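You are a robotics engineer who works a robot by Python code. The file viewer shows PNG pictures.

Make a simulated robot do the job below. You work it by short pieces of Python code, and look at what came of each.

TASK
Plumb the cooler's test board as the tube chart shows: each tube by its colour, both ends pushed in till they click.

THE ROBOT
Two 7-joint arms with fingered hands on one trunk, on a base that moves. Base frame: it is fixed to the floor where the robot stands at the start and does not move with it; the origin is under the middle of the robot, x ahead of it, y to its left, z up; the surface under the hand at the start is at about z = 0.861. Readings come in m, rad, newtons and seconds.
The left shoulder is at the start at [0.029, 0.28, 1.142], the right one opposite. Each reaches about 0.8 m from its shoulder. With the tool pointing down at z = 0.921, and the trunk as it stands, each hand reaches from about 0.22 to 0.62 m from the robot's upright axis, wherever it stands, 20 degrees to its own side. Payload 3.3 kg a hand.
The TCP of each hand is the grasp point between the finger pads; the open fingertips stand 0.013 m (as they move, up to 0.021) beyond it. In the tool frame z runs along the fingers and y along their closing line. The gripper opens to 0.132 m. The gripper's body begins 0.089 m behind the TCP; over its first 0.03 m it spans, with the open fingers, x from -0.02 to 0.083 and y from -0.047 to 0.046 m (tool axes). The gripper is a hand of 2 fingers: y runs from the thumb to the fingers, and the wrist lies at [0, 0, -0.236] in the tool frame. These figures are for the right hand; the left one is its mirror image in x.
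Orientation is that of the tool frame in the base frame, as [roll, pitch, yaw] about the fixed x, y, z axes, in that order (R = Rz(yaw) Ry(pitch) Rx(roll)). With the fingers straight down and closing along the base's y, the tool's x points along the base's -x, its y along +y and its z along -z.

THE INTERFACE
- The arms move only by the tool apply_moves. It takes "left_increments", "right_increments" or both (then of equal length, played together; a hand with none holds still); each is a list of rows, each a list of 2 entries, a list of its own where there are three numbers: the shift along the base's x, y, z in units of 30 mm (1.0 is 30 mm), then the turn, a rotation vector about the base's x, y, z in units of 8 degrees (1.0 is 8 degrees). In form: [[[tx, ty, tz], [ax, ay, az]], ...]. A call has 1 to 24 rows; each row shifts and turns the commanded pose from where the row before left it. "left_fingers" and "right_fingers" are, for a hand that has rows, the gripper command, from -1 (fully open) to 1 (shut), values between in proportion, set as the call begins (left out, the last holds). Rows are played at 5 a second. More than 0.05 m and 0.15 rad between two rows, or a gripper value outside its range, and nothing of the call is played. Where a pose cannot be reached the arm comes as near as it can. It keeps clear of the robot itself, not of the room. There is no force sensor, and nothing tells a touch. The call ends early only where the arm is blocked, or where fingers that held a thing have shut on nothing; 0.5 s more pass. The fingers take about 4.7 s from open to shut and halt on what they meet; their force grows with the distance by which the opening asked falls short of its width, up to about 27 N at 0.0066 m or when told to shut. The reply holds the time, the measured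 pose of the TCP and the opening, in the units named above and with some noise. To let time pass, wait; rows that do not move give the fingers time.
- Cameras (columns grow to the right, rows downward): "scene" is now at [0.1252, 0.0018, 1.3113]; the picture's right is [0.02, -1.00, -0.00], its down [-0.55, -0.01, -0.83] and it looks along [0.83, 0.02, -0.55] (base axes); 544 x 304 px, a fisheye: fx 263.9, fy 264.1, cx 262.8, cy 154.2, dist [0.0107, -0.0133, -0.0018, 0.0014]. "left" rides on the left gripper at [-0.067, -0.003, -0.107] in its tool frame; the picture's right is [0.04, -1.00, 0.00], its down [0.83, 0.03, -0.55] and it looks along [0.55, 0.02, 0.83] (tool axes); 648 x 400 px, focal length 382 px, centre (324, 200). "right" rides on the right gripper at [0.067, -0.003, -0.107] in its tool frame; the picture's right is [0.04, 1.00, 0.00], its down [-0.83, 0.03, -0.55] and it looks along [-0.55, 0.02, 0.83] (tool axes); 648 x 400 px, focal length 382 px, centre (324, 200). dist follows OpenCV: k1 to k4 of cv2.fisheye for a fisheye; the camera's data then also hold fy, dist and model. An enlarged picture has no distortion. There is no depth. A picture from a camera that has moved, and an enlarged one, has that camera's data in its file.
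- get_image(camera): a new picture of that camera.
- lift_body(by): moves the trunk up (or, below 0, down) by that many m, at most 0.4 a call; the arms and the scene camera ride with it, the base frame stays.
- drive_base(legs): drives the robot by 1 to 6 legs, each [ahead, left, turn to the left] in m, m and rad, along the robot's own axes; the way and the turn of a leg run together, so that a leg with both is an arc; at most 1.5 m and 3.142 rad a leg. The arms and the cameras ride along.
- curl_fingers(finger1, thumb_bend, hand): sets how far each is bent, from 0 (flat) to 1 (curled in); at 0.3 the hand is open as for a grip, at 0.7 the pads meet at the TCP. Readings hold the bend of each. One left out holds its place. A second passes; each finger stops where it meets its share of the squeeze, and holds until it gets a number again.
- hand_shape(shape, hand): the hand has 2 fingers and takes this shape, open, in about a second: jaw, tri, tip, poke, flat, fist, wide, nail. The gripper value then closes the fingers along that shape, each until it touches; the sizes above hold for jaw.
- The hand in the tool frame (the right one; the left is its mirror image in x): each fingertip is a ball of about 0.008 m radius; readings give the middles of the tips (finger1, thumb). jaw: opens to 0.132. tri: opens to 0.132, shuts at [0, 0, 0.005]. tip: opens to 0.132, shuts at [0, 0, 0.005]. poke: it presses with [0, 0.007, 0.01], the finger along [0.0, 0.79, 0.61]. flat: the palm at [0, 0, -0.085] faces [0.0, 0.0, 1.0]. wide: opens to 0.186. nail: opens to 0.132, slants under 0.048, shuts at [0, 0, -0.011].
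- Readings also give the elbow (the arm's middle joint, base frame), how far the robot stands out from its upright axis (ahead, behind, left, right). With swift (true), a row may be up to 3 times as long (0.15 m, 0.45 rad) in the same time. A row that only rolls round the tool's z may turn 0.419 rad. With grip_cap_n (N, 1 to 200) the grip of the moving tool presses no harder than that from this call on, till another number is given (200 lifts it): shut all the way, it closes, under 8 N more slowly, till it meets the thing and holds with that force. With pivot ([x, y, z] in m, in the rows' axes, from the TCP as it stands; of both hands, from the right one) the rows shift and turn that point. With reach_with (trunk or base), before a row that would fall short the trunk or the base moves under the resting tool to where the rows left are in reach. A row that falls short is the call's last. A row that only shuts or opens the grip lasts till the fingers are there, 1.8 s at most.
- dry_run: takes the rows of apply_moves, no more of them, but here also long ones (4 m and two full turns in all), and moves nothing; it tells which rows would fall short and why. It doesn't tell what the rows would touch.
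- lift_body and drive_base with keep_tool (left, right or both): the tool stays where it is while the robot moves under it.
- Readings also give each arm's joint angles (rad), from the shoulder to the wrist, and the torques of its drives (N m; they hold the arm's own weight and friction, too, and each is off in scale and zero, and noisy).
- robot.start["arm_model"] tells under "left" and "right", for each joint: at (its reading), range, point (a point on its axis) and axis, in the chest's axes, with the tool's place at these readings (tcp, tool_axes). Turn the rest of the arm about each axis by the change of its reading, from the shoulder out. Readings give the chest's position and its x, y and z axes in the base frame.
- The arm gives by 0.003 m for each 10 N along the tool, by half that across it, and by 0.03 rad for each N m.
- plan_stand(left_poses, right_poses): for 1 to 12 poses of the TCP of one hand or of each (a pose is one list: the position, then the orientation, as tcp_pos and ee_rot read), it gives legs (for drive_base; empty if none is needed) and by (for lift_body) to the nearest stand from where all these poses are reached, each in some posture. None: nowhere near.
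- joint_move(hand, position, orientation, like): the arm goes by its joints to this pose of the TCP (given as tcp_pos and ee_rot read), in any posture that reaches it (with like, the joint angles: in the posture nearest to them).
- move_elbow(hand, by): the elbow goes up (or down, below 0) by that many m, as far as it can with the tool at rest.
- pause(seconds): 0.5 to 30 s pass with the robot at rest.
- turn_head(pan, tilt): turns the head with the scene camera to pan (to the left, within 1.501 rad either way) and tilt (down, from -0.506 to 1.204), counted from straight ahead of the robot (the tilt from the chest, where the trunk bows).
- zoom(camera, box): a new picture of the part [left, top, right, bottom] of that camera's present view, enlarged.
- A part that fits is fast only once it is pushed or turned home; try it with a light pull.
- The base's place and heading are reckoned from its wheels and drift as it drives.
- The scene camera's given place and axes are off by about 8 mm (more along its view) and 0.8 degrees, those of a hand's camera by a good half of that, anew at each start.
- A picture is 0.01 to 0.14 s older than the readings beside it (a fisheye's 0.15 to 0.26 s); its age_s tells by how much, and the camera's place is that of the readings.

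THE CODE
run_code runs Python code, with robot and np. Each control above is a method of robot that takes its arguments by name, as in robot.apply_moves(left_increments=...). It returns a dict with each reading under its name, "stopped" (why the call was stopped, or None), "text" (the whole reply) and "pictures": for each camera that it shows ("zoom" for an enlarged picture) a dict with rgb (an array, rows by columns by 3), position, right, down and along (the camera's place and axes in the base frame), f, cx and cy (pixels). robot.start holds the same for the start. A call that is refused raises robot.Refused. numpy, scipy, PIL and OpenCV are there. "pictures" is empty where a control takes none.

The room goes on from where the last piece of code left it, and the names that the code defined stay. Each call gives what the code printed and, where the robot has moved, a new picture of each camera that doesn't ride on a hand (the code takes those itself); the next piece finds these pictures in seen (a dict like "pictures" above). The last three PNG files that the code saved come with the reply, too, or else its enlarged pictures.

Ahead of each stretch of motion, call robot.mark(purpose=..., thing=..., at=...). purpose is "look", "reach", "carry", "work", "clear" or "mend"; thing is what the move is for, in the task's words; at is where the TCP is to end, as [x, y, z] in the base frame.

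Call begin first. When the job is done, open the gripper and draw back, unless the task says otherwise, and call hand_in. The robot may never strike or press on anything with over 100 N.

Request:
begin()

```text
The code runs in /workdir/runs/start0.
t: 0.0
left_tcp_pos: [0.3873, 0.1327, 1.173]
left_ee_rot: [-3.141, -0.003, 3.141]
left_finger_gap: 0.1321
left_shape: jaw
left_bend: [0.3, 0.3]
left_fingertips: [[0.0, 0.0737, 0.0054], [0.0, -0.0749, 0.005]]
left_joint angles: [2.789, -0.19, -2.548, 1.169, -1.171, 1.494, -2.126]
left_joint torques: [8.98, 4.14, 0.12, -4.54, -0.11, 0.02, 0.05]
left_elbow: [0.1563, 0.2092, 1.3926]
right_tcp_pos: [0.3624, -0.1924, 1.1804]
right_ee_rot: [-3.141, 0.0, 3.141]
right_finger_gap: 0.132
right_shape: jaw
right_bend: [0.3, 0.3]
right_fingertips: [[-0.0005, 0.0746, 0.0049], [-0.0013, -0.0739, 0.0052]]
right_joint angles: [2.84, -0.019, -2.473, 1.304, -1.463, 1.372, 0.754]
right_joint torques: [8.22, 3.12, 0.56, -3.54, -0.09, 0.01, 0.18]
right_elbow: [0.1497, -0.2597, 1.4058]
trunk travel left (down, up): [-0.424, 0.337]
robot x, y, heading: [-0.0011, 0.0051, -0.001]
stands out: [0.478, 0.28, 0.341, 0.343]
chest position: [0.0137, -0.0004, 1.1413]
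chest axes: [[0.999, 0.0, -0.0457], [0.0, 1.0, 0.0003], [0.0457, -0.0003, 0.999]]
head pan, tilt: [0.023, 0.585]
at 0 s; pictures: scene
```

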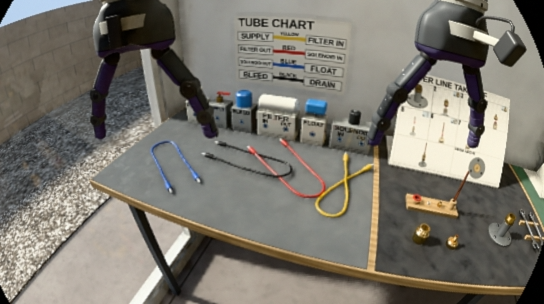

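```python
import numpy as np, cv2, json
from PIL import Image
print(robot.start.keys())
print({k:v for k,v in robot.start['pictures']['scene'].items() if k!='rgb'})
print(robot.start['arm_model'])
def save(p,name):
    Image.fromarray(p['rgb']).save(name)
z1=robot.zoom(camera='scene',box=[225,10,365,100])['pictures']['zoom']; save(z1,'z1.png')
z2=robot.zoom(camera='scene',box=[175,75,390,165])['pictures']['zoom']; save(z2,'z2.png')
z3=robot.zoom(camera='scene',box=[135,110,395,230])['pictures']['zoom']; save(z3,'z3.png')
print({k:v for k,v in z1.items() if k!='rgb'}, z1['rgb'].shape)
```

```text
dict_keys(['stopped', 'text', 't', 'left_tcp_pos', 'left_ee_rot', 'left_finger_gap', 'left_shape', 'left_bend', 'left_fingertips', 'left_joint angles', 'left_joint torques', 'left_elbow', 'right_tcp_pos', 'right_ee_rot', 'right_finger_gap', 'right_shape', 'right_bend', 'right_fingertips', 'right_joint angles', 'right_joint torques', 'right_elbow', 'trunk travel left (down, up)', 'robot x, y, heading', 'stands out', 'chest position', 'chest axes', 'head pan, tilt', 'pictures', 'arm_model'])
{'position': array([0.1252, 0.0018, 1.3113]), 'right': array([ 2.240e-02, -9.997e-01, -4.000e-04]), 'down': array([-0.5544, -0.0121, -0.8322]), 'along': array([ 0.832 ,  0.0189, -0.5545]), 'f': 263.9, 'cx': 262.8, 'cy': 154.2, 'fy': 264.1, 'dist': array([ 0.0107, -0.0133, -0.0018,  0.0014]), 'model': 'fisheye', 'age_s': 0.221}
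{'left': {'at': [2.78904, -0.18972, -2.54888, 1.16902, -1.17077, 1.49313, -2.12494], 'range': [[-1.15192, 2.96706], [-0.40143, 2.56563], [-2.56563, 2.56563], [0.03491, 2.51327], [-1.46608, 1.46608], [-2.00713, 2.00713], [-3.00197, 3.00197]], 'point': [[0.0162, 0.2145, 0.0008], [0.0162, 0.2806, 0.0007], [0.0456, 0.2641, 0.0814], [0.1352, 0.2102, 0.2586], [0.2972, 0.0968, 0.2886], [0.3574, 0.1339, 0.286], [0.36, 0.1339, 0.231]], 'axis': [[0.0, -1.0, 0.0003], [-0.9396, 0.0001, 0.3423], [-0.3361, 0.1883, -0.9228], [0.5784, 0.8145, -0.0445], [-0.0187, -0.0413, -0.999], [-0.5258, 0.8502, -0.0253], [-0.0473, 0.0005, 0.9989]], 'slides': [False, False, False, False, False, False, False], 'tcp': [0.3686, 0.1338, 0.0499], 'tool_axes': [[-0.9989, -0.0002, -0.0473], [-0.0002, 1.0, -0.0005], [0.0473, -0.0005, -0.9989]]}, 'right': {'at': [2.84035, -0.01972, -2.47261, 1.30446, -1.46328, 1.37235, 0.75363], 'range': [[-1.15192, 2.96706], [-0.40143, 2.56563], [-2.56563, 2.56563], [0.03491, 2.51327], [-1.46608, 1.46608], [-2.00713, 2.00713], [-3.00197, 3.00197]], 'point': [[0.0162, -0.2138, 0.0009], [0.0162, -0.2799, 0.0009], [0.0419, -0.2781, 0.0844], [0.1228, -0.2565, 0.2724], [0.2832, -0.1411, 0.3038], [0.3312, -0.1917, 0.2922], [0.3339, -0.1917, 0.2373]], 'axis': [[0.0, -1.0, 0.0003], [0.9559, -0.0001, -0.2936], [0.2935, 0.0201, 0.9557], [-0.5975, 0.7843, 0.167], [0.0868, -0.1438, 0.9858], [0.7285, 0.6841, 0.0357], [0.0489, 0.0001, -0.9988]], 'slides': [False, False, False, False, False, False, False], 'tcp': [0.3428, -0.1916, 0.0561], 'tool_axes': [[-0.9988, 0.0002, -0.0489], [0.0002, 1.0, 0.0001], [0.0489, 0.0001, -0.9988]]}}
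{'position': array([0.1252, 0.0018, 1.3113]), 'right': array([ 2.240e-02, -9.997e-01, -4.000e-04]), 'down': array([-0.5544, -0.0121, -0.8322]), 'along': array([ 0.832 ,  0.0189, -0.5545]), 'f': 882.4, 'cx': 141.3, 'cy': 647.8, 'age_s': 0.221} (544, 544, 3)
at 0 s; pictures: z1.png, z2.png, z3.png
```

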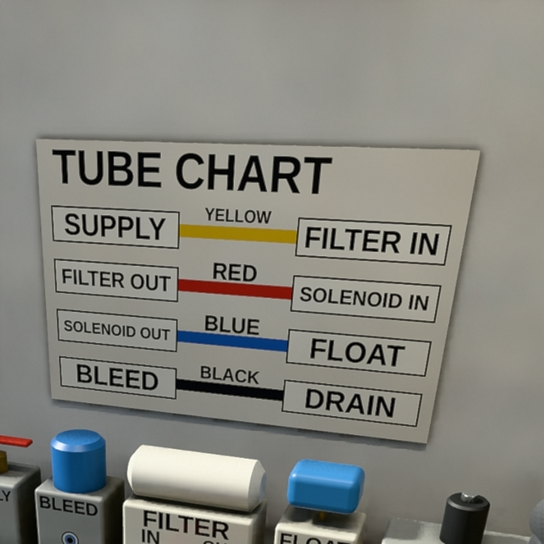

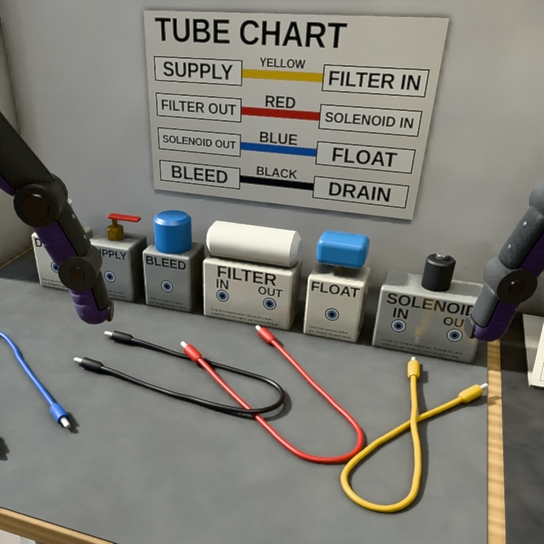

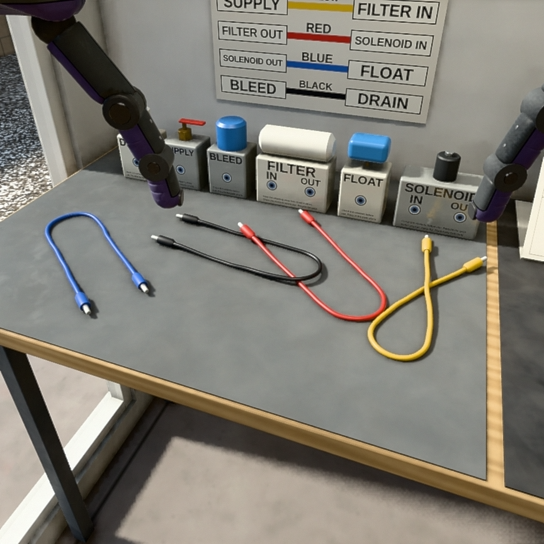

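```python
S0=robot.get_image(camera='scene')['pictures']['scene']
L0=robot.get_image(camera='left')['pictures']['left']; save(L0,'l.png')
R0=robot.get_image(camera='right')['pictures']['right']; save(R0,'r.png')
z4=robot.zoom(camera='scene',box=[250,85,330,165])['pictures']['zoom']; save(z4,'z4.png')
for p in (L0,R0): print({k:v for k,v in p.items() if k!='rgb'})
```

```text
{'position': array([0.452 , 0.1314, 1.2785]), 'right': array([-4.090e-02, -9.992e-01,  2.000e-04]), 'down': array([-0.8318,  0.0341,  0.554 ]), 'along': array([-0.5535,  0.0224, -0.8325]), 'f': 382.4, 'cx': 324.0, 'cy': 200.0, 'age_s': 0.025}
{'position': array([ 0.2946, -0.1945,  1.2861]), 'right': array([-4.060e-02,  9.992e-01, -6.000e-04]), 'down': array([0.8328, 0.0341, 0.5524]), 'along': array([ 0.552 ,  0.022 , -0.8336]), 'f': 382.4, 'cx': 324.0, 'cy': 200.0, 'age_s': 0.024}
at 0 s; pictures: l.png, r.png, z4.png
```

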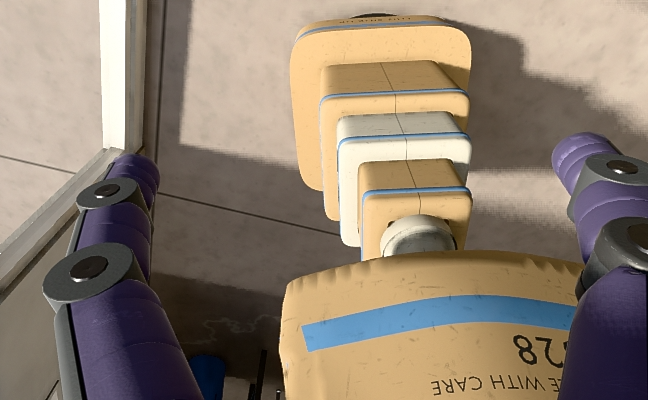

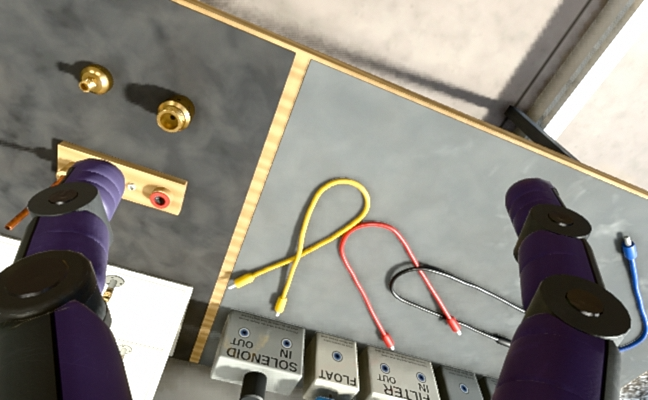

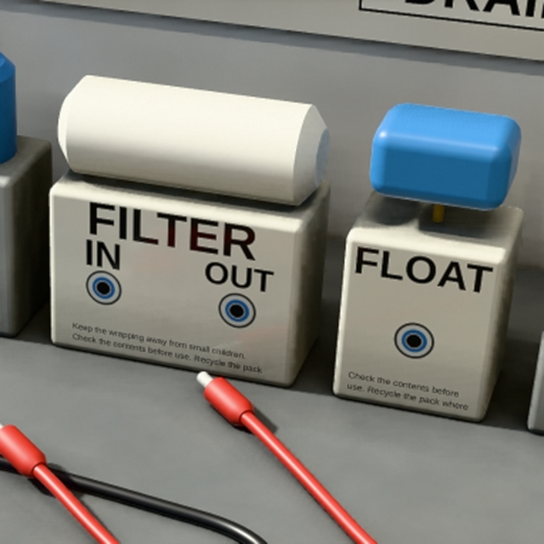

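```python
def ray(p,u,v):
    x=(u-p['cx'])/p['f']; y=(v-p['cy'])/p.get('fy',p['f'])
    if p.get('model')=='fisheye':
        K=np.array([[p['f'],0,p['cx']],[0,p['fy'],p['cy']],[0,0,1.]])
        x,y=cv2.fisheye.undistortPoints(np.array([[[u,v]]],float),K,np.array(p['dist'],float))[0,0]
    d=p['along']+x*p['right']+y*p['down']
    return np.array(p['position']),d/np.linalg.norm(d)
def onz(p,u,v,z):
    o,d=ray(p,u,v); return o+d*(z-o[2])/d[2]
def proj(p,P):
    q=np.array(P)-p['position']; c=np.array([q@p['right'],q@p['down'],q@p['along']])
    if p.get('model')=='fisheye':
        K=np.array([[p['f'],0,p['cx']],[0,p['fy'],p['cy']],[0,0,1.]])
        return cv2.fisheye.distortPoints(np.array([[c[:2]/c[2]]]),K,np.array(p['dist'],float))[0,0]
    return np.array([p['cx']+p['f']*c[0]/c[2],p['cy']+p['f']*c[1]/c[2]])
def tri(obs):
    A=np.zeros((3,3));b=np.zeros(3);rs=[ray(*o) for o in obs]
    for o,d in rs:
        M=np.eye(3)-np.outer(d,d);A+=M;b+=M@o
    P=np.linalg.solve(A,b)
    return P,[np.linalg.norm(np.cross(P-o,d)) for o,d in rs]
def zm(cam,box,name=None):
    p=robot.zoom(camera=cam,box=[int(round(b)) for b in box])['pictures']['zoom']
    if name: save(p,name)
    return p
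np.set_printoptions(precision=4,suppress=True)
za=zm('scene',[325,115,395,185],'za.png')
zb=zm('right',[205,255,325,375],'zb.png')
zc=zm('right',[320,290,480,400],'zc.png')
```

```text
at 0 s; pictures: za.png, zb.png, zc.png
```

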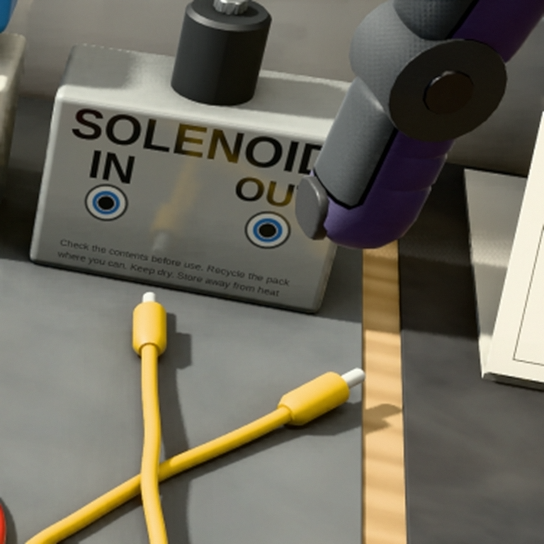

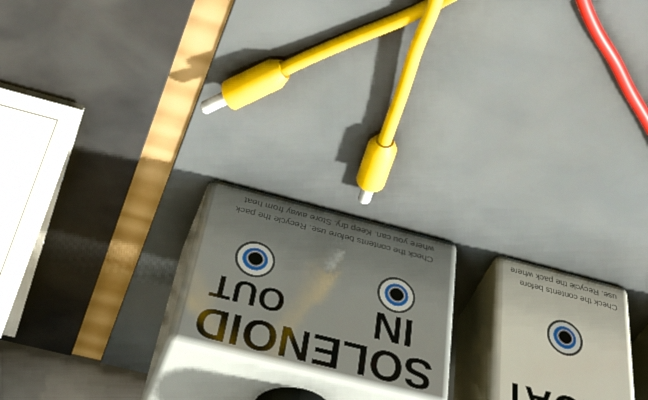

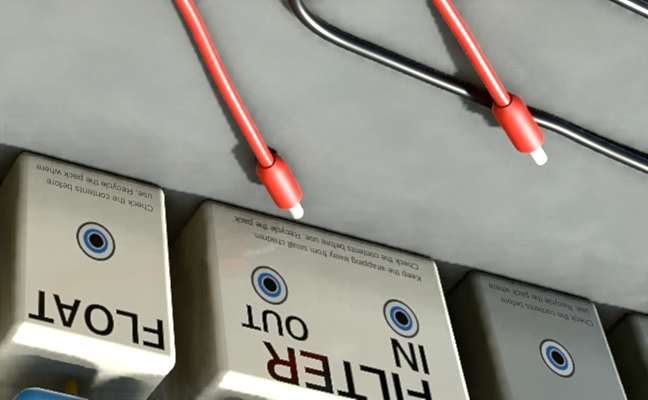

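```python
for n,o in dict(solin=[(za,106,203),(zb,397,294)],solout=[(za,267,230),(zb,255,259)],
  ytip1=[(za,149,295),(zb,365,201)],ytip2=[(za,363,374),(zb,204,108)],
  flo=[(z4,413,340),(zc,96,241)],fout=[(z4,237,310),(zc,269,285)],fin=[(z4,104,287),(zc,402,319)],rtip=[(z4,203,376),(zc,299,215)],
  solcornerL=[(za,30,261),(zb,455,243)],solcornerR=[(za,318,313),(zb,212,181)]).items():
    print(n,*tri(o), onz(*o[0],0.861), onz(*o[1],0.861))
zd=zm('scene',[180,80,260,160],'zd.png')
ze=zm('scene',[140,130,220,210],'ze.png')
zf=zm('scene',[195,120,305,200],'zf.png')
```

```text
solin [ 0.8512 -0.2335  0.8863] [np.float64(0.001974067120155305), np.float64(0.001974067120155313)] [ 0.8982 -0.2475  0.861 ] [ 0.8832 -0.2367  0.861 ]
solout [ 0.8259 -0.3023  0.8872] [np.float64(0.0023325523871758425), np.float64(0.0023325523871759275)] [ 0.8735 -0.3211  0.861 ] [ 0.8572 -0.31    0.861 ]
ytip1 [ 0.8196 -0.2518  0.855 ] [np.float64(0.0019278477522803761), np.float64(0.0019278477522802634)] [ 0.8135 -0.2483  0.861 ] [ 0.8096 -0.2517  0.861 ]
ytip2 [ 0.7457 -0.3243  0.8641] [np.float64(0.001721855454046072), np.float64(0.001721855454046042)] [ 0.7524 -0.3263  0.861 ] [ 0.7468 -0.3258  0.861 ]
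flo [ 0.8879 -0.1468  0.8834] [np.float64(0.0018138227780126485), np.float64(0.0018138227780127552)] [ 0.9314 -0.1544  0.861 ] [ 0.9177 -0.145   0.861 ]
fout [ 0.9206 -0.0597  0.8824] [np.float64(0.001291863118127177), np.float64(0.0012918631181273188)] [ 0.9629 -0.0625  0.861 ] [ 0.9513 -0.0533  0.861 ]
fin [0.9442 0.0102 0.8833] [np.float64(0.0007277064278176193), np.float64(0.0007277064278179131)] [0.9885 0.0109 0.861 ] [0.9788 0.021  0.861 ]
rtip [ 0.9066 -0.0424  0.8514] [np.float64(0.00047048896195677576), np.float64(0.0004704889619569471)] [ 0.8912 -0.0414  0.861 ] [ 0.8924 -0.046   0.861 ]
solcornerL [ 0.8643 -0.2059  0.8447] [np.float64(0.0022211197471446835), np.float64(0.0022211197471445157)] [ 0.8421 -0.1984  0.861 ] [ 0.8401 -0.2064  0.861 ]
solcornerR [ 0.8115 -0.3292  0.8515] [np.float64(0.0017935541974727538), np.float64(0.0017935541974729498)] [ 0.8    -0.3223  0.861 ] [ 0.7979 -0.3268  0.861 ]
at 0 s; pictures: zd.png, ze.png, zf.png
```

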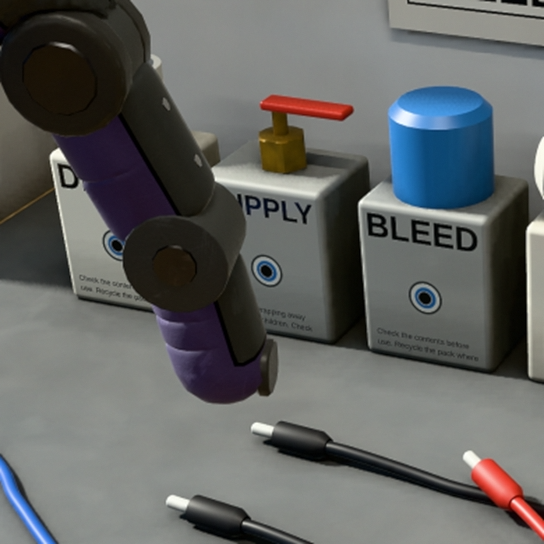

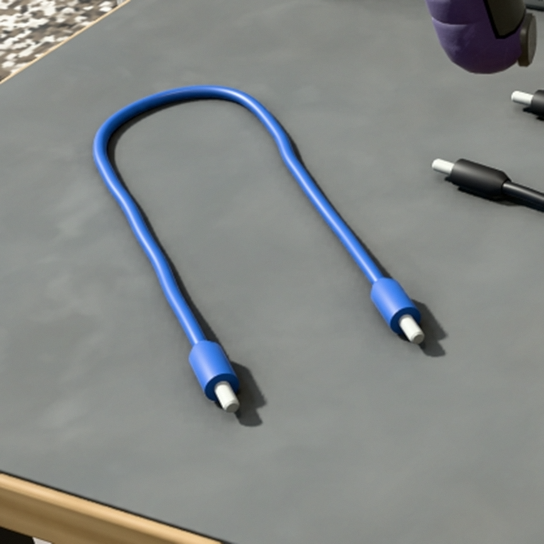

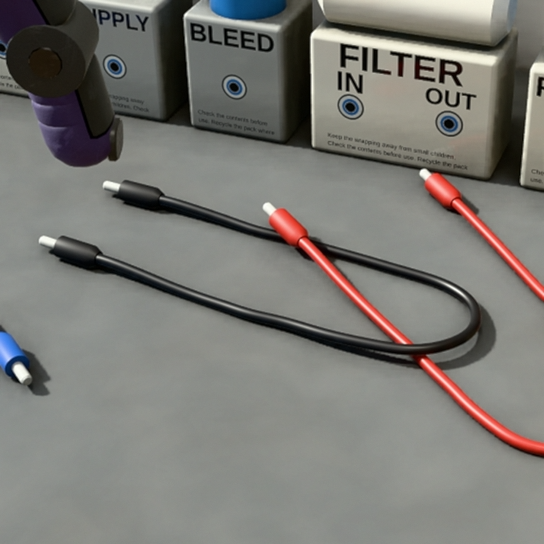

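```python
def projN(p,P):
    q=P-p['position']; c=np.stack([q@p['right'],q@p['down'],q@p['along']],-1)
    x=c[...,0]/c[...,2]; y=c[...,1]/c[...,2]
    if p.get('model')=='fisheye':
        r=np.hypot(c[...,0],c[...,1]); th=np.arctan2(r,c[...,2]); k=p['dist']
        td=th*(1+k[0]*th**2+k[1]*th**4+k[2]*th**6+k[3]*th**8)
        return p['cx']+p['f']*td*c[...,0]/r,p['cy']+p['fy']*td*c[...,1]/r
    bad=c[...,2]<=0.01
    return np.where(bad,-1e4,p['cx']+p['f']*x),np.where(bad,-1e4,p['cy']+p['f']*y)
e1=onz(z3,2,329,0.861); e2=onz(z3,486,481,0.861); print(e1,e2,np.arctan2(-(e1-e2)[0],(e1-e2)[1]))
e1=onz(R0,311,59,0.861); e2=onz(R0,645,198,0.861); print(e1,e2,np.arctan2(-(e2-e1)[0],(e2-e1)[1]))
TH=-0.36
def topview(ps,name,th,u0,u1,v0,v1,z=0.865,s=1000,grid=0.1):
    U=np.array([np.cos(th),np.sin(th),0]);V=np.array([-np.sin(th),np.cos(th),0])
    uu,vv=np.meshgrid(np.arange(u1,u0,-1/s),np.arange(v1,v0,-1/s),indexing='ij')
    P=uu[...,None]*U+vv[...,None]*V+np.array([0,0,z])
    out=np.zeros(uu.shape+(3,),np.uint8)
    for p in ps:
        a,b=projN(p,P); im=cv2.remap(p['rgb'],a.astype('f4'),b.astype('f4'),cv2.INTER_LINEAR)
        h,w=p['rgb'].shape[:2]; m=(a>=0)&(a<w-1)&(b>=0)&(b<h-1); out[m]=im[m]
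    o2=out.copy()
    for u in np.arange(np.ceil(u0/grid)*grid,u1,grid):
        y=int((u1-u)*s); cv2.line(o2,(0,y),(out.shape[1],y),(0,255,0),1); cv2.putText(out,'%.2f'%u,(2,y-2),0,0.4,(255,255,0),1);cv2.putText(o2,'%.2f'%u,(2,y-2),0,0.4,(255,255,0),1)
    for v in np.arange(np.ceil(v0/grid)*grid,v1,grid):
        x=int((v1-v)*s); cv2.line(o2,(x,0),(x,out.shape[0]),(0,255,0),1); cv2.putText(out,'%.2f'%v,(x+2,12),0,0.4,(255,255,0),1);cv2.putText(o2,'%.2f'%v,(x+2,12),0,0.4,(255,255,0),1)
    out=cv2.addWeighted(out,0.7,o2,0.3,0)
    Image.fromarray(out).save(name); return out
topview([S0,z3,z2,zf,ze,za],'top.png',TH,0.4,1.05,-0.2,0.95)
zg=zm('scene',[80,150,300,304],'zg.png')
zh=zm('scene',[350,0,544,170],'zh.png')
```

```text
[0.5811 0.3538 0.861 ] [ 0.3901 -0.2     0.861 ] -0.3321546616112699
[ 0.3955 -0.2046  0.861 ] [0.5554 0.2426 0.861 ] -0.3434142364523362
at 0 s; pictures: top.png, zg.png, zh.png
```

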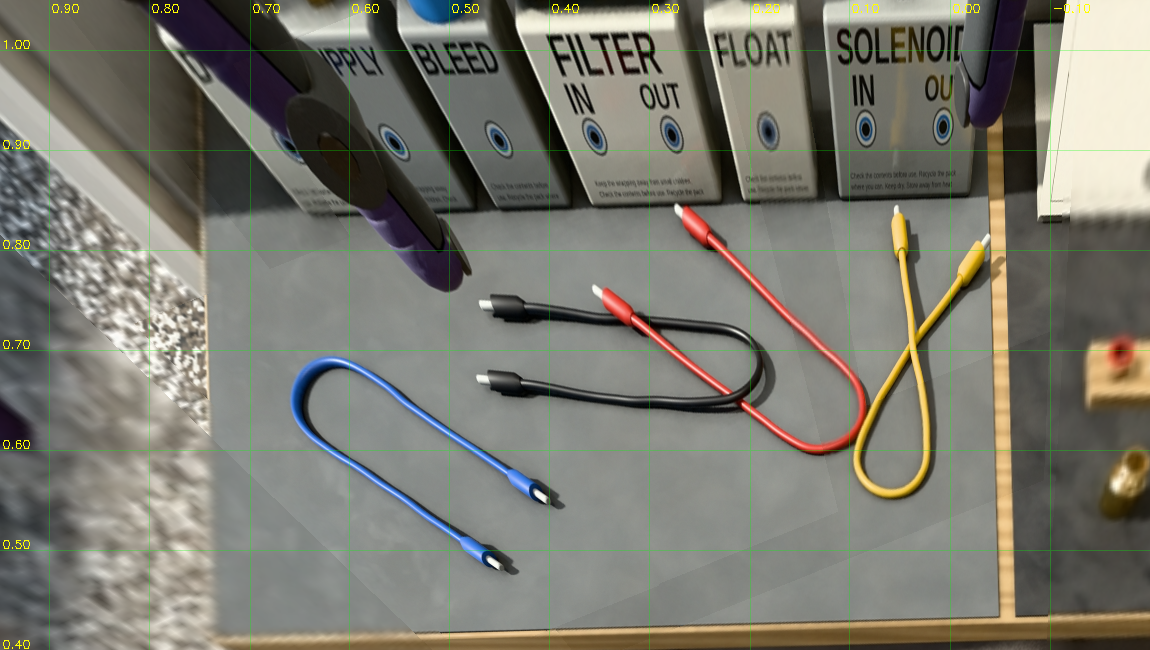

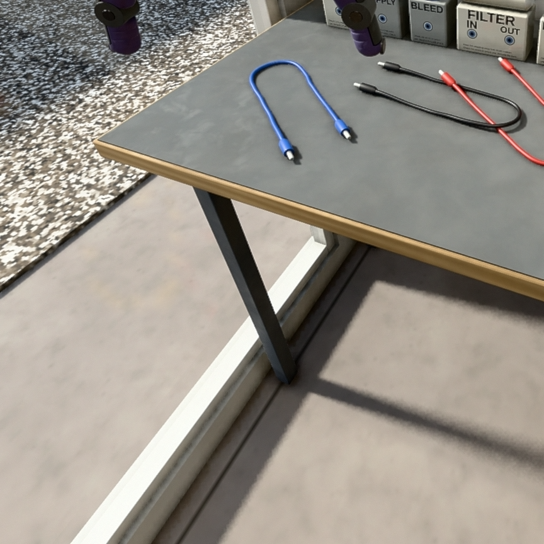

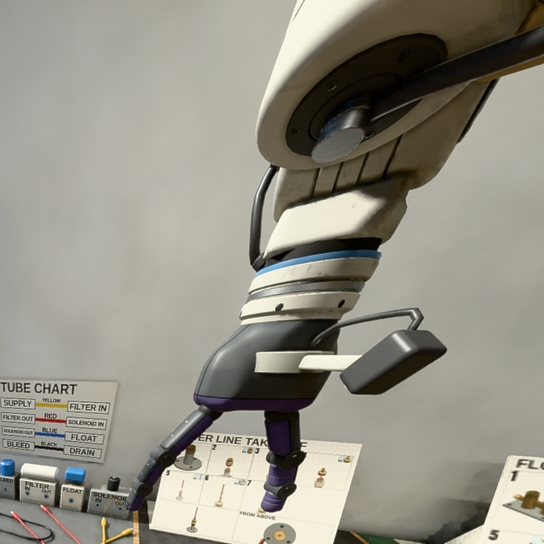

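```python
zi=zm('scene',[355,50,455,150],'zi.png')
zj=zm('right',[470,160,648,340],'zj.png')
zk=zm('scene',[435,70,520,155],'zk.png')
import inspect
print([m for m in dir(robot) if not m.startswith('_')])
```

```text
['Refused', 'start']
at 0 s; pictures: zi.png, zj.png, zk.png
```

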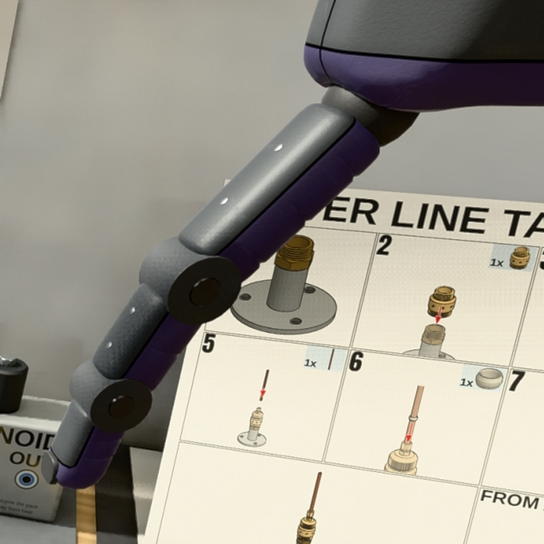

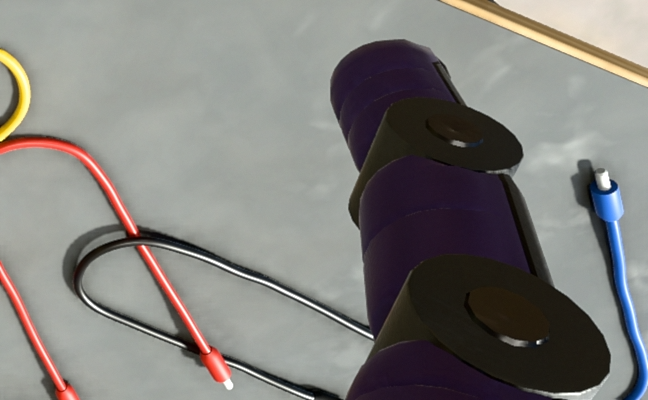

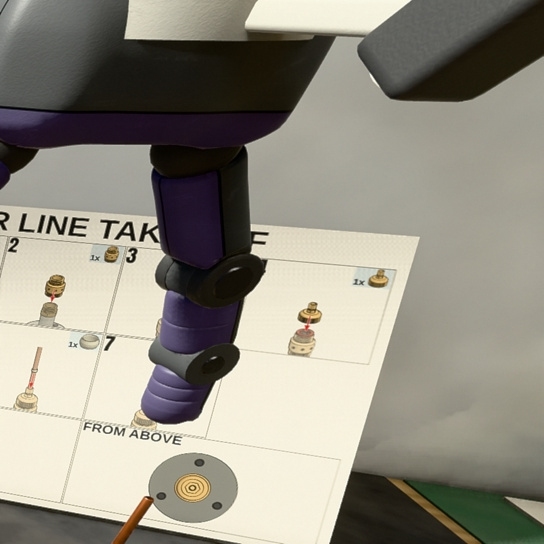

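```python
from scipy.spatial.transform import Rotation as Rot
from scipy.optimize import least_squares
AM=robot.start['arm_model']
def fk(h,q,pts=False):
    m=AM[h]; R=np.eye(3); t=np.zeros(3); ps=[]
    for i in range(7):
        a=np.array(m['axis'][i]); p=np.array(m['point'][i]); ps.append(R@p+t)
        Ri=cv2.Rodrigues(a/np.linalg.norm(a)*(q[i]-m['at'][i]))[0]
        t=t+R@(p-Ri@p); R=R@Ri
    P=R@np.array(m['tcp'])+t; Rt=R@np.array(m['tool_axes']).T
    return (P,Rt,ps) if pts else (P,Rt)
def toolR(h,head,tilt):
    # fingers lean forward along heading by tilt; camera on the trailing side
    f=np.array([np.cos(head),np.sin(head),0]); up=np.array([0,0,1.])
    z=np.sin(tilt)*f-np.cos(tilt)*up; c=-np.cos(tilt)*f-np.sin(tilt)*up
    x=c if h=='right' else -c
    return np.stack([x,np.cross(z,x),z],1)
def ik(h,P,R,q0,w=0.002):
    rg=np.array(AM[h]['range']); q0=np.clip(q0,rg[:,0]+0.06,rg[:,1]-0.06)
    def f(q):
        p,r=fk(h,q); return np.r_[p-P,0.2*cv2.Rodrigues(r@R.T)[0].ravel(),w*(q-q0)]
    s=least_squares(f,q0,bounds=(rg[:,0]+0.05,rg[:,1]-0.05),max_nfev=40)
    return s.x,np.linalg.norm(s.fun[:6])
st=robot.start
Cx=np.array(st['chest axes']).T
for h in ('left','right'):
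    p,r=fk(h,st[h+'_joint angles']); print(Cx@p+st['chest position'],Rot.from_matrix(Cx@r).as_euler('xyz'))
D=np.radians
tg=dict(bkn=(.67,.445,.87,85),bkf=(.745,.44,.87,87),drain=(.83,.61,.9,0),sup=(.83,.51,.9,0),bleed=(.83,.42,.9,0),fin=(.83,.33,.9,0),fout=(.83,.26,.9,0),flo=(.83,.17,.9,0),sout=(.83,.0,.9,0),
 yA=(.82,.05,.87,5),yB=(.79,-.02,.87,-35),rR=(.825,.255,.87,40),blf=(.565,.425,.87,-125),bln=(.5,.47,.87,-125))
import time; t0=time.time()
for su,sv,cz in [(0.25,0.30,1.14),(0.25,0.30,1.28)]:
  print(su,sv,cz)
  for h in ('left','right'):
    for n,(u,v,z,hd) in tg.items():
        P=np.array([u-su-0.014,v-sv,z-cz]); R=toolR(h,D(hd),D(22))
        q0=np.array(st[h+'_joint angles']); q0[6]=0.8
        q,e=ik(h,Cx.T@P,Cx.T@R,q0)
        print(h,n,round(e,4),np.round(q,2))
print(time.time()-t0)
# trunk front from left camera
for px in [(385,28),(390,63),(400,113),(410,160),(410,250)]:
    print(px,[onz(L0,*px,z)[0].round(3) for z in (0.1,0.25,0.45,0.65,0.85,1.0,1.1)])
```

```text
[0.3839 0.133  1.1743] [-3.1409  0.0007  3.1401]
[ 0.359  -0.1922  1.1816] [3.1406 0.0035 3.1406]
0.25 0.3 1.14
left bkn 0.0001 [ 2.04 -0.27 -2.29  1.31 -1.28  0.55  2.89]
left bkf 0.0165 [ 1.86 -0.35 -2.36  0.75 -1.41  0.57  2.5 ]
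left drain 0.0001 [ 2.12  0.38 -2.52  1.35 -0.7   0.29  1.04]
left sup 0.0001 [ 2.11  0.14 -2.49  1.32 -0.71  0.31  1.26]
left bleed 0.0001 [ 2.05 -0.1  -2.43  1.13 -0.78  0.38  1.37]
left fin 0.0049 [ 1.9  -0.35 -2.3   0.71 -0.99  0.43  1.23]
left fout 0.0342 [ 1.78 -0.35 -1.85  0.64 -1.14  0.02  1.03]
left flo 0.0735 [ 1.39 -0.35 -0.93  0.67 -1.03 -0.9   0.39]
left sout 0.1685 [ 1.37 -0.35 -1.31  0.85 -0.71 -0.6   0.58]
left yA 0.1396 [ 1.28 -0.35 -1.2   0.83 -0.76 -0.75  0.54]
left yB 0.1472 [ 1.34 -0.35 -1.42  0.87 -0.66 -0.43  0.16]
left rR 0.0651 [ 1.09 -0.35 -0.63  0.87 -0.52 -1.55  0.28]
left blf 0.0001 [ 2.25  0.28 -2.51  2.   -0.34  0.5  -0.49]
left bln 0.0001 [ 2.31  0.49 -2.52  2.31 -0.45  0.33 -0.54]
right bkn 0.0074 [ 1.79 -0.35 -1.88  0.96 -0.91  0.37 -0.  ]
right bkf 0.0299 [ 1.8  -0.35 -2.18  0.79 -0.59  0.6   0.04]
right drain 0.1743 [ 1.36 -0.35 -1.32  0.86 -0.69 -0.59  0.59]
right sup 0.1153 [ 1.39 -0.35 -1.16  0.77 -0.9  -0.71  0.53]
right bleed 0.0681 [ 1.38 -0.35 -0.89  0.65 -1.05 -0.93  0.36]
right fin 0.0296 [ 1.81 -0.35 -1.95  0.66 -1.12  0.11  1.08]
right fout 0.0005 [ 1.92 -0.35 -2.37  0.73 -0.94  0.49  1.28]
right flo 0.0 [ 2.03 -0.05 -2.36  1.14 -0.84  0.34  1.3 ]
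right sout 0.0001 [ 2.11  0.38 -2.48  1.35 -0.73  0.28  1.04]
right yA 0.0001 [ 2.05  0.31 -2.45  1.4  -0.69  0.2   1.08]
right yB 0.0001 [ 2.08  0.3  -2.48  1.45 -0.93  0.15  1.73]
right rR 0.0 [ 1.91 -0.11 -2.37  0.98 -0.6   0.48  0.7 ]
right blf 0.1574 [ 1.63 -0.35 -1.66  0.77 -1.42  0.42  2.95]
right bln 0.1884 [ 1.45 -0.35 -1.44  0.85 -1.42  0.22  2.95]
0.25 0.3 1.28
left bkn 0.0001 [ 1.63 -0.34 -2.42  1.02 -1.21  0.34  2.86]
left bkf 0.025 [ 1.53 -0.35 -2.45  0.62 -1.2   0.39  2.59]
left drain 0.0001 [ 1.77  0.35 -2.52  1.19 -0.54  0.12  1.01]
left sup 0.0001 [ 1.76  0.1  -2.52  1.14 -0.59  0.12  1.23]
left bleed 0.0001 [ 1.7  -0.15 -2.52  0.94 -0.66  0.21  1.34]
left fin 0.012 [ 1.52 -0.35 -2.25  0.52 -0.88  0.15  1.09]
left fout 0.0264 [ 1.08 -0.35 -0.74  0.53 -0.47 -1.09 -0.35]
left flo 0.0737 [ 1.05 -0.35 -0.97  0.65 -0.52 -0.94 -0.08]
left sout 0.177 [ 1.07 -0.35 -1.32  0.77 -0.42 -0.65  0.24]
left yA 0.149 [ 1.   -0.35 -1.26  0.74 -0.41 -0.74  0.21]
left yB 0.1618 [ 1.02 -0.35 -1.39  0.77 -0.41 -0.5  -0.22]
left rR 0.0656 [ 1.   -0.35 -0.85  0.6  -0.37 -1.2   0.3 ]
left blf 0.0001 [ 1.81  0.24 -2.52  1.78 -0.36  0.27 -0.68]
left bln 0.0001 [ 1.8   0.45 -2.52  2.07 -0.44  0.05 -0.77]
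right bkn 0.0177 [ 1.33 -0.35 -1.76  0.73 -0.89  0.03 -0.4 ]
right bkf 0.0448 [ 1.43 -0.35 -2.14  0.63 -0.57  0.35 -0.22]
right drain 0.1832 [ 1.07 -0.35 -1.33  0.78 -0.41 -0.64  0.25]
right sup 0.1194 [ 1.06 -0.35 -1.16  0.71 -0.49 -0.79  0.1 ]
right bleed 0.0678 [ 1.06 -0.35 -0.94  0.64 -0.52 -0.96 -0.11]
right fin 0.0211 [ 1.09 -0.35 -0.71  0.51 -0.45 -1.11 -0.38]
right fout 0.0077 [ 1.54 -0.35 -2.33  0.54 -0.86  0.22  1.14]
right flo 0.0 [ 1.69 -0.1  -2.45  0.96 -0.69  0.17  1.28]
right sout 0.0001 [ 1.77  0.34 -2.51  1.19 -0.55  0.11  1.03]
right yA 0.0001 [ 1.69  0.24 -2.5   1.18 -0.51  0.06  1.03]
right yB 0.0001 [ 1.71  0.25 -2.5   1.23 -0.77 -0.02  1.7 ]
right rR 0.0001 [ 1.53 -0.21 -2.52  0.64 -0.45  0.43  0.64]
right blf 0.1202 [ 0.99 -0.35 -1.06  0.76 -1.42 -0.74  2.95]
right bln 0.1427 [ 0.74 -0.35 -0.99  0.98 -1.39 -0.93  2.95]
1.309041976928711
(385, 28) [np.float64(0.249), np.float64(0.275), np.float64(0.31), np.float64(0.344), np.float64(0.378), np.float64(0.404), np.float64(0.421)]
(390, 63) [np.float64(0.152), np.float64(0.19), np.float64(0.241), np.float64(0.292), np.float64(0.343), np.float64(0.381), np.float64(0.407)]
(400, 113) [np.float64(-0.006), np.float64(0.052), np.float64(0.13), np.float64(0.208), np.float64(0.286), np.float64(0.344), np.float64(0.383)]
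(410, 160) [np.float64(-0.178), np.float64(-0.097), np.float64(0.009), np.float64(0.116), np.float64(0.223), np.float64(0.303), np.float64(0.357)]
(410, 250) [np.float64(-0.589), np.float64(-0.457), np.float64(-0.28), np.float64(-0.103), np.float64(0.073), np.float64(0.206), np.float64(0.294)]
at 0 s; pictures: none, as the robot has not moved
```

```python
def Rz(a): return cv2.Rodrigues(np.array([0,0,float(a)]))[0]
def ikm(h,P,R,q0):
    rg=np.array(AM[h]['range']); q0=np.clip(q0,rg[:,0]+0.03,rg[:,1]-0.03)
    def f(q):
        p,r=fk(h,q); m=np.minimum(q-rg[:,0],rg[:,1]-q)
        return np.r_[p-P,0.2*cv2.Rodrigues(r@R.T)[0].ravel(),0.0005*(q-q0),0.01*np.maximum(0,0.5-m)]
    s=least_squares(f,q0,bounds=(rg[:,0]+0.01,rg[:,1]-0.01),max_nfev=40)
    return s.x,np.linalg.norm(s.fun[:6]),np.minimum(s.x-rg[:,0],rg[:,1]-s.x).min()
def evalstand(su,sv,hd0,cz,pr=False,tilt=22):
    out=[]
    for n,(u,v,z,hd) in tg.items():
        P=Rz(-D(hd0))@np.array([u-su,v-sv,z-cz])-[0.014,0,0]; R=toolR('left',D(hd-hd0),D(tilt))
        q,e,m=ikm('left',Cx.T@P,Cx.T@R,np.array([2.0,0.3,-2.2,1.3,-0.7,0.3,1.0+D(hd)*0.7]))
        out.append(m if e<0.002 else -e)
        if pr: print(n,round(e,4),round(m,2),np.round(q,2))
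    return np.array(out)
t0=time.time()
for su,sv,hd0,cz in [(0.2,0.05,-25,1.14),(0.2,0.05,-40,1.14),(0.2,0.1,-40,1.14),(0.2,0.0,-25,1.14),(0.2,0.05,-35,1.24),(0.2,0.1,-50,1.24)]:
    print(su,sv,hd0,cz,np.round(evalstand(su,sv,hd0,cz),2))
evalstand(0.2,0.05,-35,1.2,True)
print(time.time()-t0)
```

```text
0.2 0.05 -25 1.14 [-0.03  0.01  0.21  0.17  0.19  0.24  0.28  0.32  0.31  0.33  0.49  0.19
  0.49  0.38]
0.2 0.05 -40 1.14 [-0.12 -0.08  0.52  0.5   0.49  0.49  0.01  0.12  0.27  0.25  0.41  0.01
  0.21  0.38]
0.2 0.1 -40 1.14 [-0.1  -0.07  0.5   0.5   0.49 -0.01  0.04  0.18  0.28  0.27  0.43  0.05
  0.24  0.03]
0.2 0.0 -25 1.14 [-0.05  0.01 -0.    0.17  0.17  0.21  0.26  0.3   0.34  0.34  0.49  0.17
  0.49  0.38]
0.2 0.05 -35 1.24 [-0.01  0.04  0.56  0.5   0.49  0.4   0.39  0.37  0.38  0.38  0.5   0.25
  0.5   0.45]
0.2 0.1 -50 1.24 [0.26 0.36 0.42 0.42 0.48 0.49 0.46 0.23 0.31 0.31 0.5  0.12 0.45 0.27]
bkn 0.0454 0.01 [ 2.1   1.39 -2.56  1.9  -1.46 -0.26  2.62]
bkf 0.0079 0.01 [ 2.21  1.35 -2.56  1.66 -1.46 -0.16  2.41]
drain 0.0 0.5 [ 1.17  1.75 -1.45  0.92 -0.97  0.31 -0.09]
sup 0.0 0.49 [ 1.17  1.83 -1.39  1.44 -0.97  0.04  0.28]
bleed 0.0 0.48 [ 0.77  1.77 -0.99  1.7  -0.98 -0.11  0.61]
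fin 0.0002 0.22 [ 2.05  1.53 -2.08  1.81 -1.24 -0.3   0.85]
fout 0.0001 0.26 [ 2.02  1.31 -2.14  1.85 -1.21 -0.29  1.11]
flo 0.0001 0.3 [ 1.98  0.98 -2.17  1.79 -1.17 -0.25  1.38]
sout 0.0001 0.34 [ 1.87  0.39 -2.17  1.34 -1.13 -0.04  1.56]
yA 0.0001 0.34 [ 1.83  0.53 -2.17  1.51 -1.13 -0.16  1.67]
yB 0.0 0.5 [ 1.78  0.58 -2.07  1.58 -0.96 -0.18  0.99]
rR 0.0002 0.17 [ 1.91  0.97 -2.24  1.67 -1.29 -0.23  1.99]
blf 0.0 0.46 [ 0.96  2.1  -1.56  1.97 -0.97  0.46 -1.68]
bln 0.0001 0.35 [ 0.29  2.22 -1.71  2.03 -0.18  0.55 -1.69]
2.0146355628967285
at 0 s; pictures: none, as the robot has not moved
```

```python
def evalstand(su,sv,hd0,cz,pr=False,tilt=22,qs=(0.8,0.9,-1.0,1.3,-0.5,-0.4,0.3)):
    out=[]
    for n,(u,v,z,hd) in tg.items():
        P=Rz(-D(hd0))@np.array([u-su,v-sv,z-cz])-[0.014,0,0]; R=toolR('left',D(hd-hd0),D(tilt))
        q0=np.array(qs); q0[6]+=D(hd)*0.7
        q,e,m=ikm('left',Cx.T@P,Cx.T@R,q0)
        out.append(m if e<0.002 else -e)
        if pr: print(n,round(e,4),round(m,2),np.round(q,2),'elbow',np.round(Rz(D(hd0))@(Cx@fk('left',q,True)[2][3])+[su,sv,cz],2))
    return np.array(out)
np.set_printoptions(linewidth=200)
for cz in (1.24,1.32,1.40):
  for su,sv,hd0 in [(0.22,0.03,-20),(0.22,0.06,-30),(0.21,0.08,-40)]:
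    print(su,sv,hd0,cz,np.round(evalstand(su,sv,hd0,cz),2))
    print('                ',np.round(evalstand(su,sv,hd0,cz,qs=(2.0,0.3,-2.2,1.3,-0.7,0.3,1.0)),2))
evalstand(0.22,0.06,-30,1.32,True)
```

```text
0.22 0.03 -20 1.24 [0.07 0.15 0.5  0.49 0.49 0.49 0.47 0.44 0.39 0.41 0.49 0.31 0.5  0.61]
                 [0.08 0.16 0.5  0.5  0.5  0.5  0.47 0.45 0.39 0.42 0.5  0.31 0.49 0.49]
0.22 0.06 -30 1.24 [0.01 0.06 0.82 0.69 0.46 0.42 0.4  0.38 0.37 0.38 0.49 0.26 0.51 0.47]
                 [0.01 0.07 0.52 0.5  0.44 0.42 0.4  0.39 0.38 0.38 0.5  0.26 0.5  0.47]
0.21 0.08 -40 1.24 [0.21 0.34 0.64 0.61 0.67 0.49 0.31 0.32 0.35 0.35 0.49 0.2  0.45 0.45]
                 [-0.03 -0.    0.62  0.53  0.5   0.44  0.31  0.32  0.35  0.35  0.5   0.2   0.46  0.45]
0.22 0.03 -20 1.32 [0.28 0.32 0.44 0.58 0.54 0.5  0.49 0.49 0.44 0.5  0.52 0.36 0.5  0.8 ]
                 [0.28 0.32 0.44 0.5  0.5  0.5  0.5  0.5  0.32 0.49 0.5  0.43 0.5  0.5 ]
0.22 0.06 -30 1.32 [0.26 0.3  0.9  0.9  0.7  0.5  0.49 0.49 0.5  0.5  0.49 0.4  0.7  0.66]
                 [0.26 0.3  0.5  0.5  0.5  0.5  0.5  0.5  0.46 0.49 0.5  0.4  0.5  0.5 ]
0.21 0.08 -40 1.32 [0.32 0.32 0.78 0.81 0.82 0.69 0.49 0.49 0.5  0.43 0.49 0.39 0.65 0.57]
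                 [0.32 0.32 0.35 0.5  0.5  0.5  0.5  0.5  0.45 0.47 0.5  0.39 0.5  0.18]
0.22 0.03 -20 1.4 [ 0.49  0.48 -0.02  0.61  0.76  0.69  0.63  0.61  0.26  0.43  0.36  0.65  0.62  0.88]
                 [ 0.49  0.48 -0.02  0.5   0.5   0.5   0.5   0.5  -0.01 -0.    0.36  0.5   0.5   0.5 ]
0.22 0.06 -30 1.4 [0.49 0.49 0.48 1.04 0.92 0.77 0.66 0.54 0.55 0.68 0.68 0.5  0.98 0.93]
                 [0.49 0.5  0.49 0.5  0.5  0.5  0.5  0.5  0.42 0.5  0.5  0.5  0.5  0.5 ]
0.21 0.08 -40 1.4 [0.5  0.49 0.65 1.06 1.06 0.93 0.74 0.57 0.6  0.62 0.73 0.49 0.92 0.83]
                 [0.48 0.5  0.55 0.5  0.5  0.5  0.5  0.5  0.5  0.5  0.5  0.5  0.5  0.5 ]
bkn 0.0002 0.26 [ 1.42  1.29 -2.12  1.84 -1.2  -0.45  2.61] elbow [0.6  0.48 1.29]
bkf 0.0001 0.3 [ 1.47  1.13 -2.13  1.48 -1.17 -0.26  2.45] elbow [0.62 0.44 1.28]
drain 0.0 0.9 [ 0.5   1.52 -1.23  0.93 -0.47  0.33  0.22] elbow [0.54 0.53 1.29]
sup 0.0 0.9 [ 0.55  1.56 -1.16  1.36 -0.57 -0.02  0.38] elbow [0.54 0.53 1.3 ]
bleed 0.0 0.7 [ 0.52  1.45 -0.95  1.55 -0.77 -0.29  0.5 ] elbow [0.55 0.52 1.28]
fin 0.0 0.5 [ 0.78  1.27 -1.08  1.63 -0.97 -0.5   0.68] elbow [0.58 0.49 1.25]
fout 0.0 0.49 [ 1.25  1.11 -1.62  1.64 -0.97 -0.51  0.95] elbow [0.62 0.44 1.26]
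flo 0.0 0.49 [ 1.49  0.79 -1.95  1.54 -0.98 -0.44  1.24] elbow [0.66 0.35 1.28]
sout 0.0 0.5 [ 0.89  0.18 -0.53  0.96 -0.97 -1.3   0.26] elbow [0.59 0.21 1.15]
yA 0.0 0.5 [ 0.73  0.27 -0.48  1.12 -0.97 -1.33  0.32] elbow [0.58 0.25 1.12]
yB 0.0 0.49 [ 1.17  0.41 -1.45  1.16 -0.97 -0.54  0.44] elbow [0.64 0.25 1.2 ]
rR 0.0001 0.4 [ 1.48  0.74 -2.11  1.38 -1.07 -0.35  1.92] elbow [0.66 0.33 1.28]
blf 0.0 0.7 [ 0.4   1.72 -1.42  1.81 -0.51  0.31 -1.59] elbow [0.52 0.55 1.34]
bln 0.0 0.66 [ 0.24  1.8  -1.63  1.86 -0.17  0.32 -1.67] elbow [0.51 0.55 1.36]
at 0 s; pictures: none, as the robot has not moved
```

```python
print(np.round(evalstand(0.19,0.06,-35,1.38),2)); print(np.round(evalstand(0.19,0.06,-35,1.36),2))
robot.mark(purpose='reach',thing='black tube',at=[0.387,0.133,1.395])
r=robot.lift_body(by=0.22); print(r['text'])
S1=robot.get_image(camera='scene')['pictures']['scene']
L1=robot.get_image(camera='left')['pictures']['left']; save(L1,'l.png')
R1=robot.get_image(camera='right')['pictures']['right']; save(R1,'r.png')
```

```text
[0.49 0.49 0.34 1.03 0.94 0.76 0.64 0.51 0.63 0.63 0.68 0.49 0.97 0.86]
[0.46 0.45 0.5  1.06 0.9  0.71 0.59 0.49 0.52 0.52 0.61 0.49 0.9  0.86]
t: 3.1
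left_tcp_pos: [0.3812, 0.1312, 1.3998]
left_ee_rot: [-3.138, 0.018, 3.14]
left_finger_gap: 0.1321
left_shape: jaw
left_bend: [0.3, 0.3]
left_fingertips: [[0.0, 0.0737, 0.0054], [0.0, -0.0749, 0.005]]
left_joint angles: [2.789, -0.157, -2.553, 1.223, -0.981, 1.477, -1.95]
left_joint torques: [9.16, 3.43, -0.01, -5.05, -0.02, 0.1, 0.02]
left_elbow: [0.1434, 0.2195, 1.6225]
right_tcp_pos: [0.3613, -0.1926, 1.399]
right_ee_rot: [-3.141, -0.002, 3.141]
right_finger_gap: 0.132
right_shape: jaw
right_bend: [0.3, 0.3]
right_fingertips: [[-0.0005, 0.0746, 0.0049], [-0.0013, -0.0739, 0.0052]]
right_joint angles: [2.793, -0.045, -2.525, 1.285, -1.398, 1.401, 0.771]
right_joint torques: [8.84, 3.04, 0.3, -3.56, -0.16, 0.11, 0.16]
right_elbow: [0.1455, -0.2511, 1.6246]
trunk travel left (down, up): [-0.644, 0.117]
robot x, y, heading: [-0.0011, 0.0051, -0.001]
stands out: [0.47, 0.28, 0.339, 0.341]
chest position: [0.0042, -0.001, 1.3611]
chest axes: [[1.0, 0.0, -0.0053], [0.0, 1.0, 0.0002], [0.0053, -0.0002, 1.0]]
head pan, tilt: [0.023, 0.585]
at 3 s; pictures: scene, l.png, r.png
```

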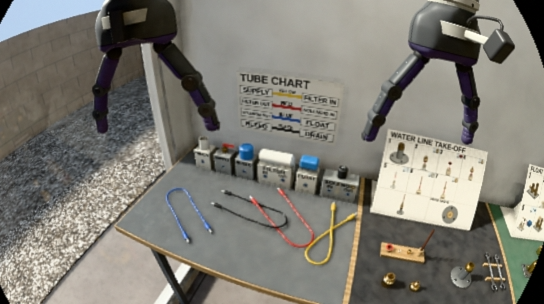

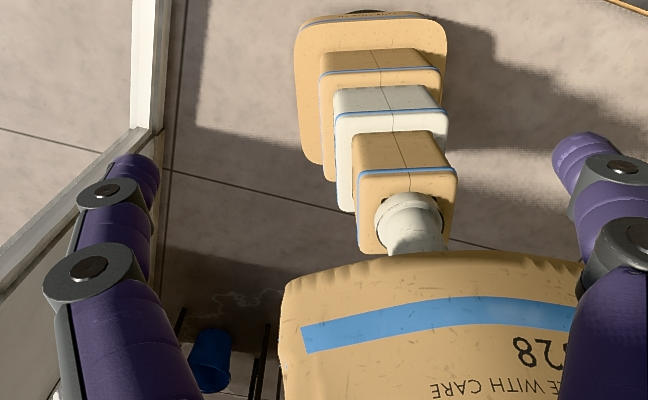

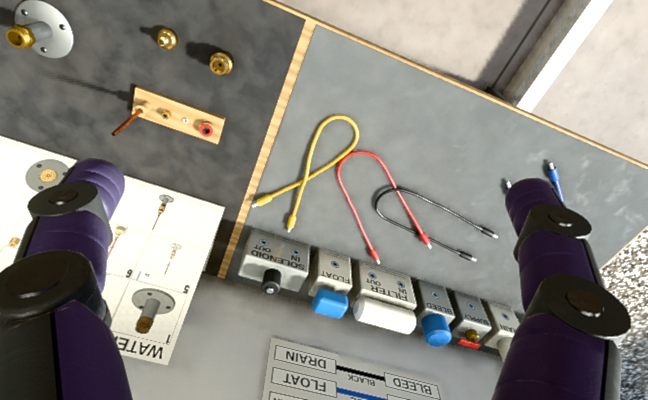

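```python
print('mat corner',tri([(R0,311,59),(R1,316,24),(z3,486,481)]))
print('box1 foot seam',tri([(L0,383,62),(L1,376,49)]))
print('box1 band seam',tri([(L0,394,91),(L1,380,69)]))
def onx(p,u,v,x):
    o,d=ray(p,u,v); return o+d*(x-o[0])/d[0]
def ony(p,u,v,y):
    o,d=ray(p,u,v); return o+d*(y-o[1])/d[1]
for n,px in dict(b1band=(380,69),b2foot=(381,86),b2band=(390,111),b3foot=(393,131),b3band=(406,170)).items():
    P=ony(L1,*px,0.0); print(n,P)
for n,pl,pr_,pc in [('b1',(319,74),(441,69),(380,69)),('b2',(335,116),(447,112),(390,111)),('b3',(357,175),(457,172),(406,170))]:
    z=ony(L1,*pc,0)[2]; print(n,onz(L1,*pl,z),onz(L1,*pr_,z))
zl=zm('scene',[185,125,275,195],'zl.png')
zm1=zm('scene',[285,150,375,230],'zm.png')
zn=zm('right',[350,170,510,280],'zn.png')
```

```text
mat corner (array([ 0.3971, -0.2041,  0.8506]), [np.float64(0.0011066175209190421), np.float64(0.0012903828647101204), np.float64(0.0010284299979267386)])
box1 foot seam (array([ 0.1763, -0.0288,  0.1752]), [np.float64(0.006513477830313631), np.float64(0.006513477830313634)])
box1 band seam (array([ 0.1798, -0.013 ,  0.4447]), [np.float64(0.0012222450823099185), np.float64(0.0012222450823099027)])
b1band [0.2063 0.     0.5487]
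b2foot [0.1732 0.     0.5778]
b2band [0.1637 0.     0.728 ]
b3foot [0.1392 0.     0.7776]
b3band [0.1286 0.     0.9257]
b1 [0.2006 0.1496 0.5487] [ 0.2001 -0.1492  0.5487]
b2 [0.1576 0.1163 0.728 ] [ 0.1564 -0.1206  0.728 ]
b3 [0.1223 0.0844 0.9257] [ 0.1209 -0.0886  0.9257]
at 3 s; pictures: zl.png, zm.png, zn.png
```

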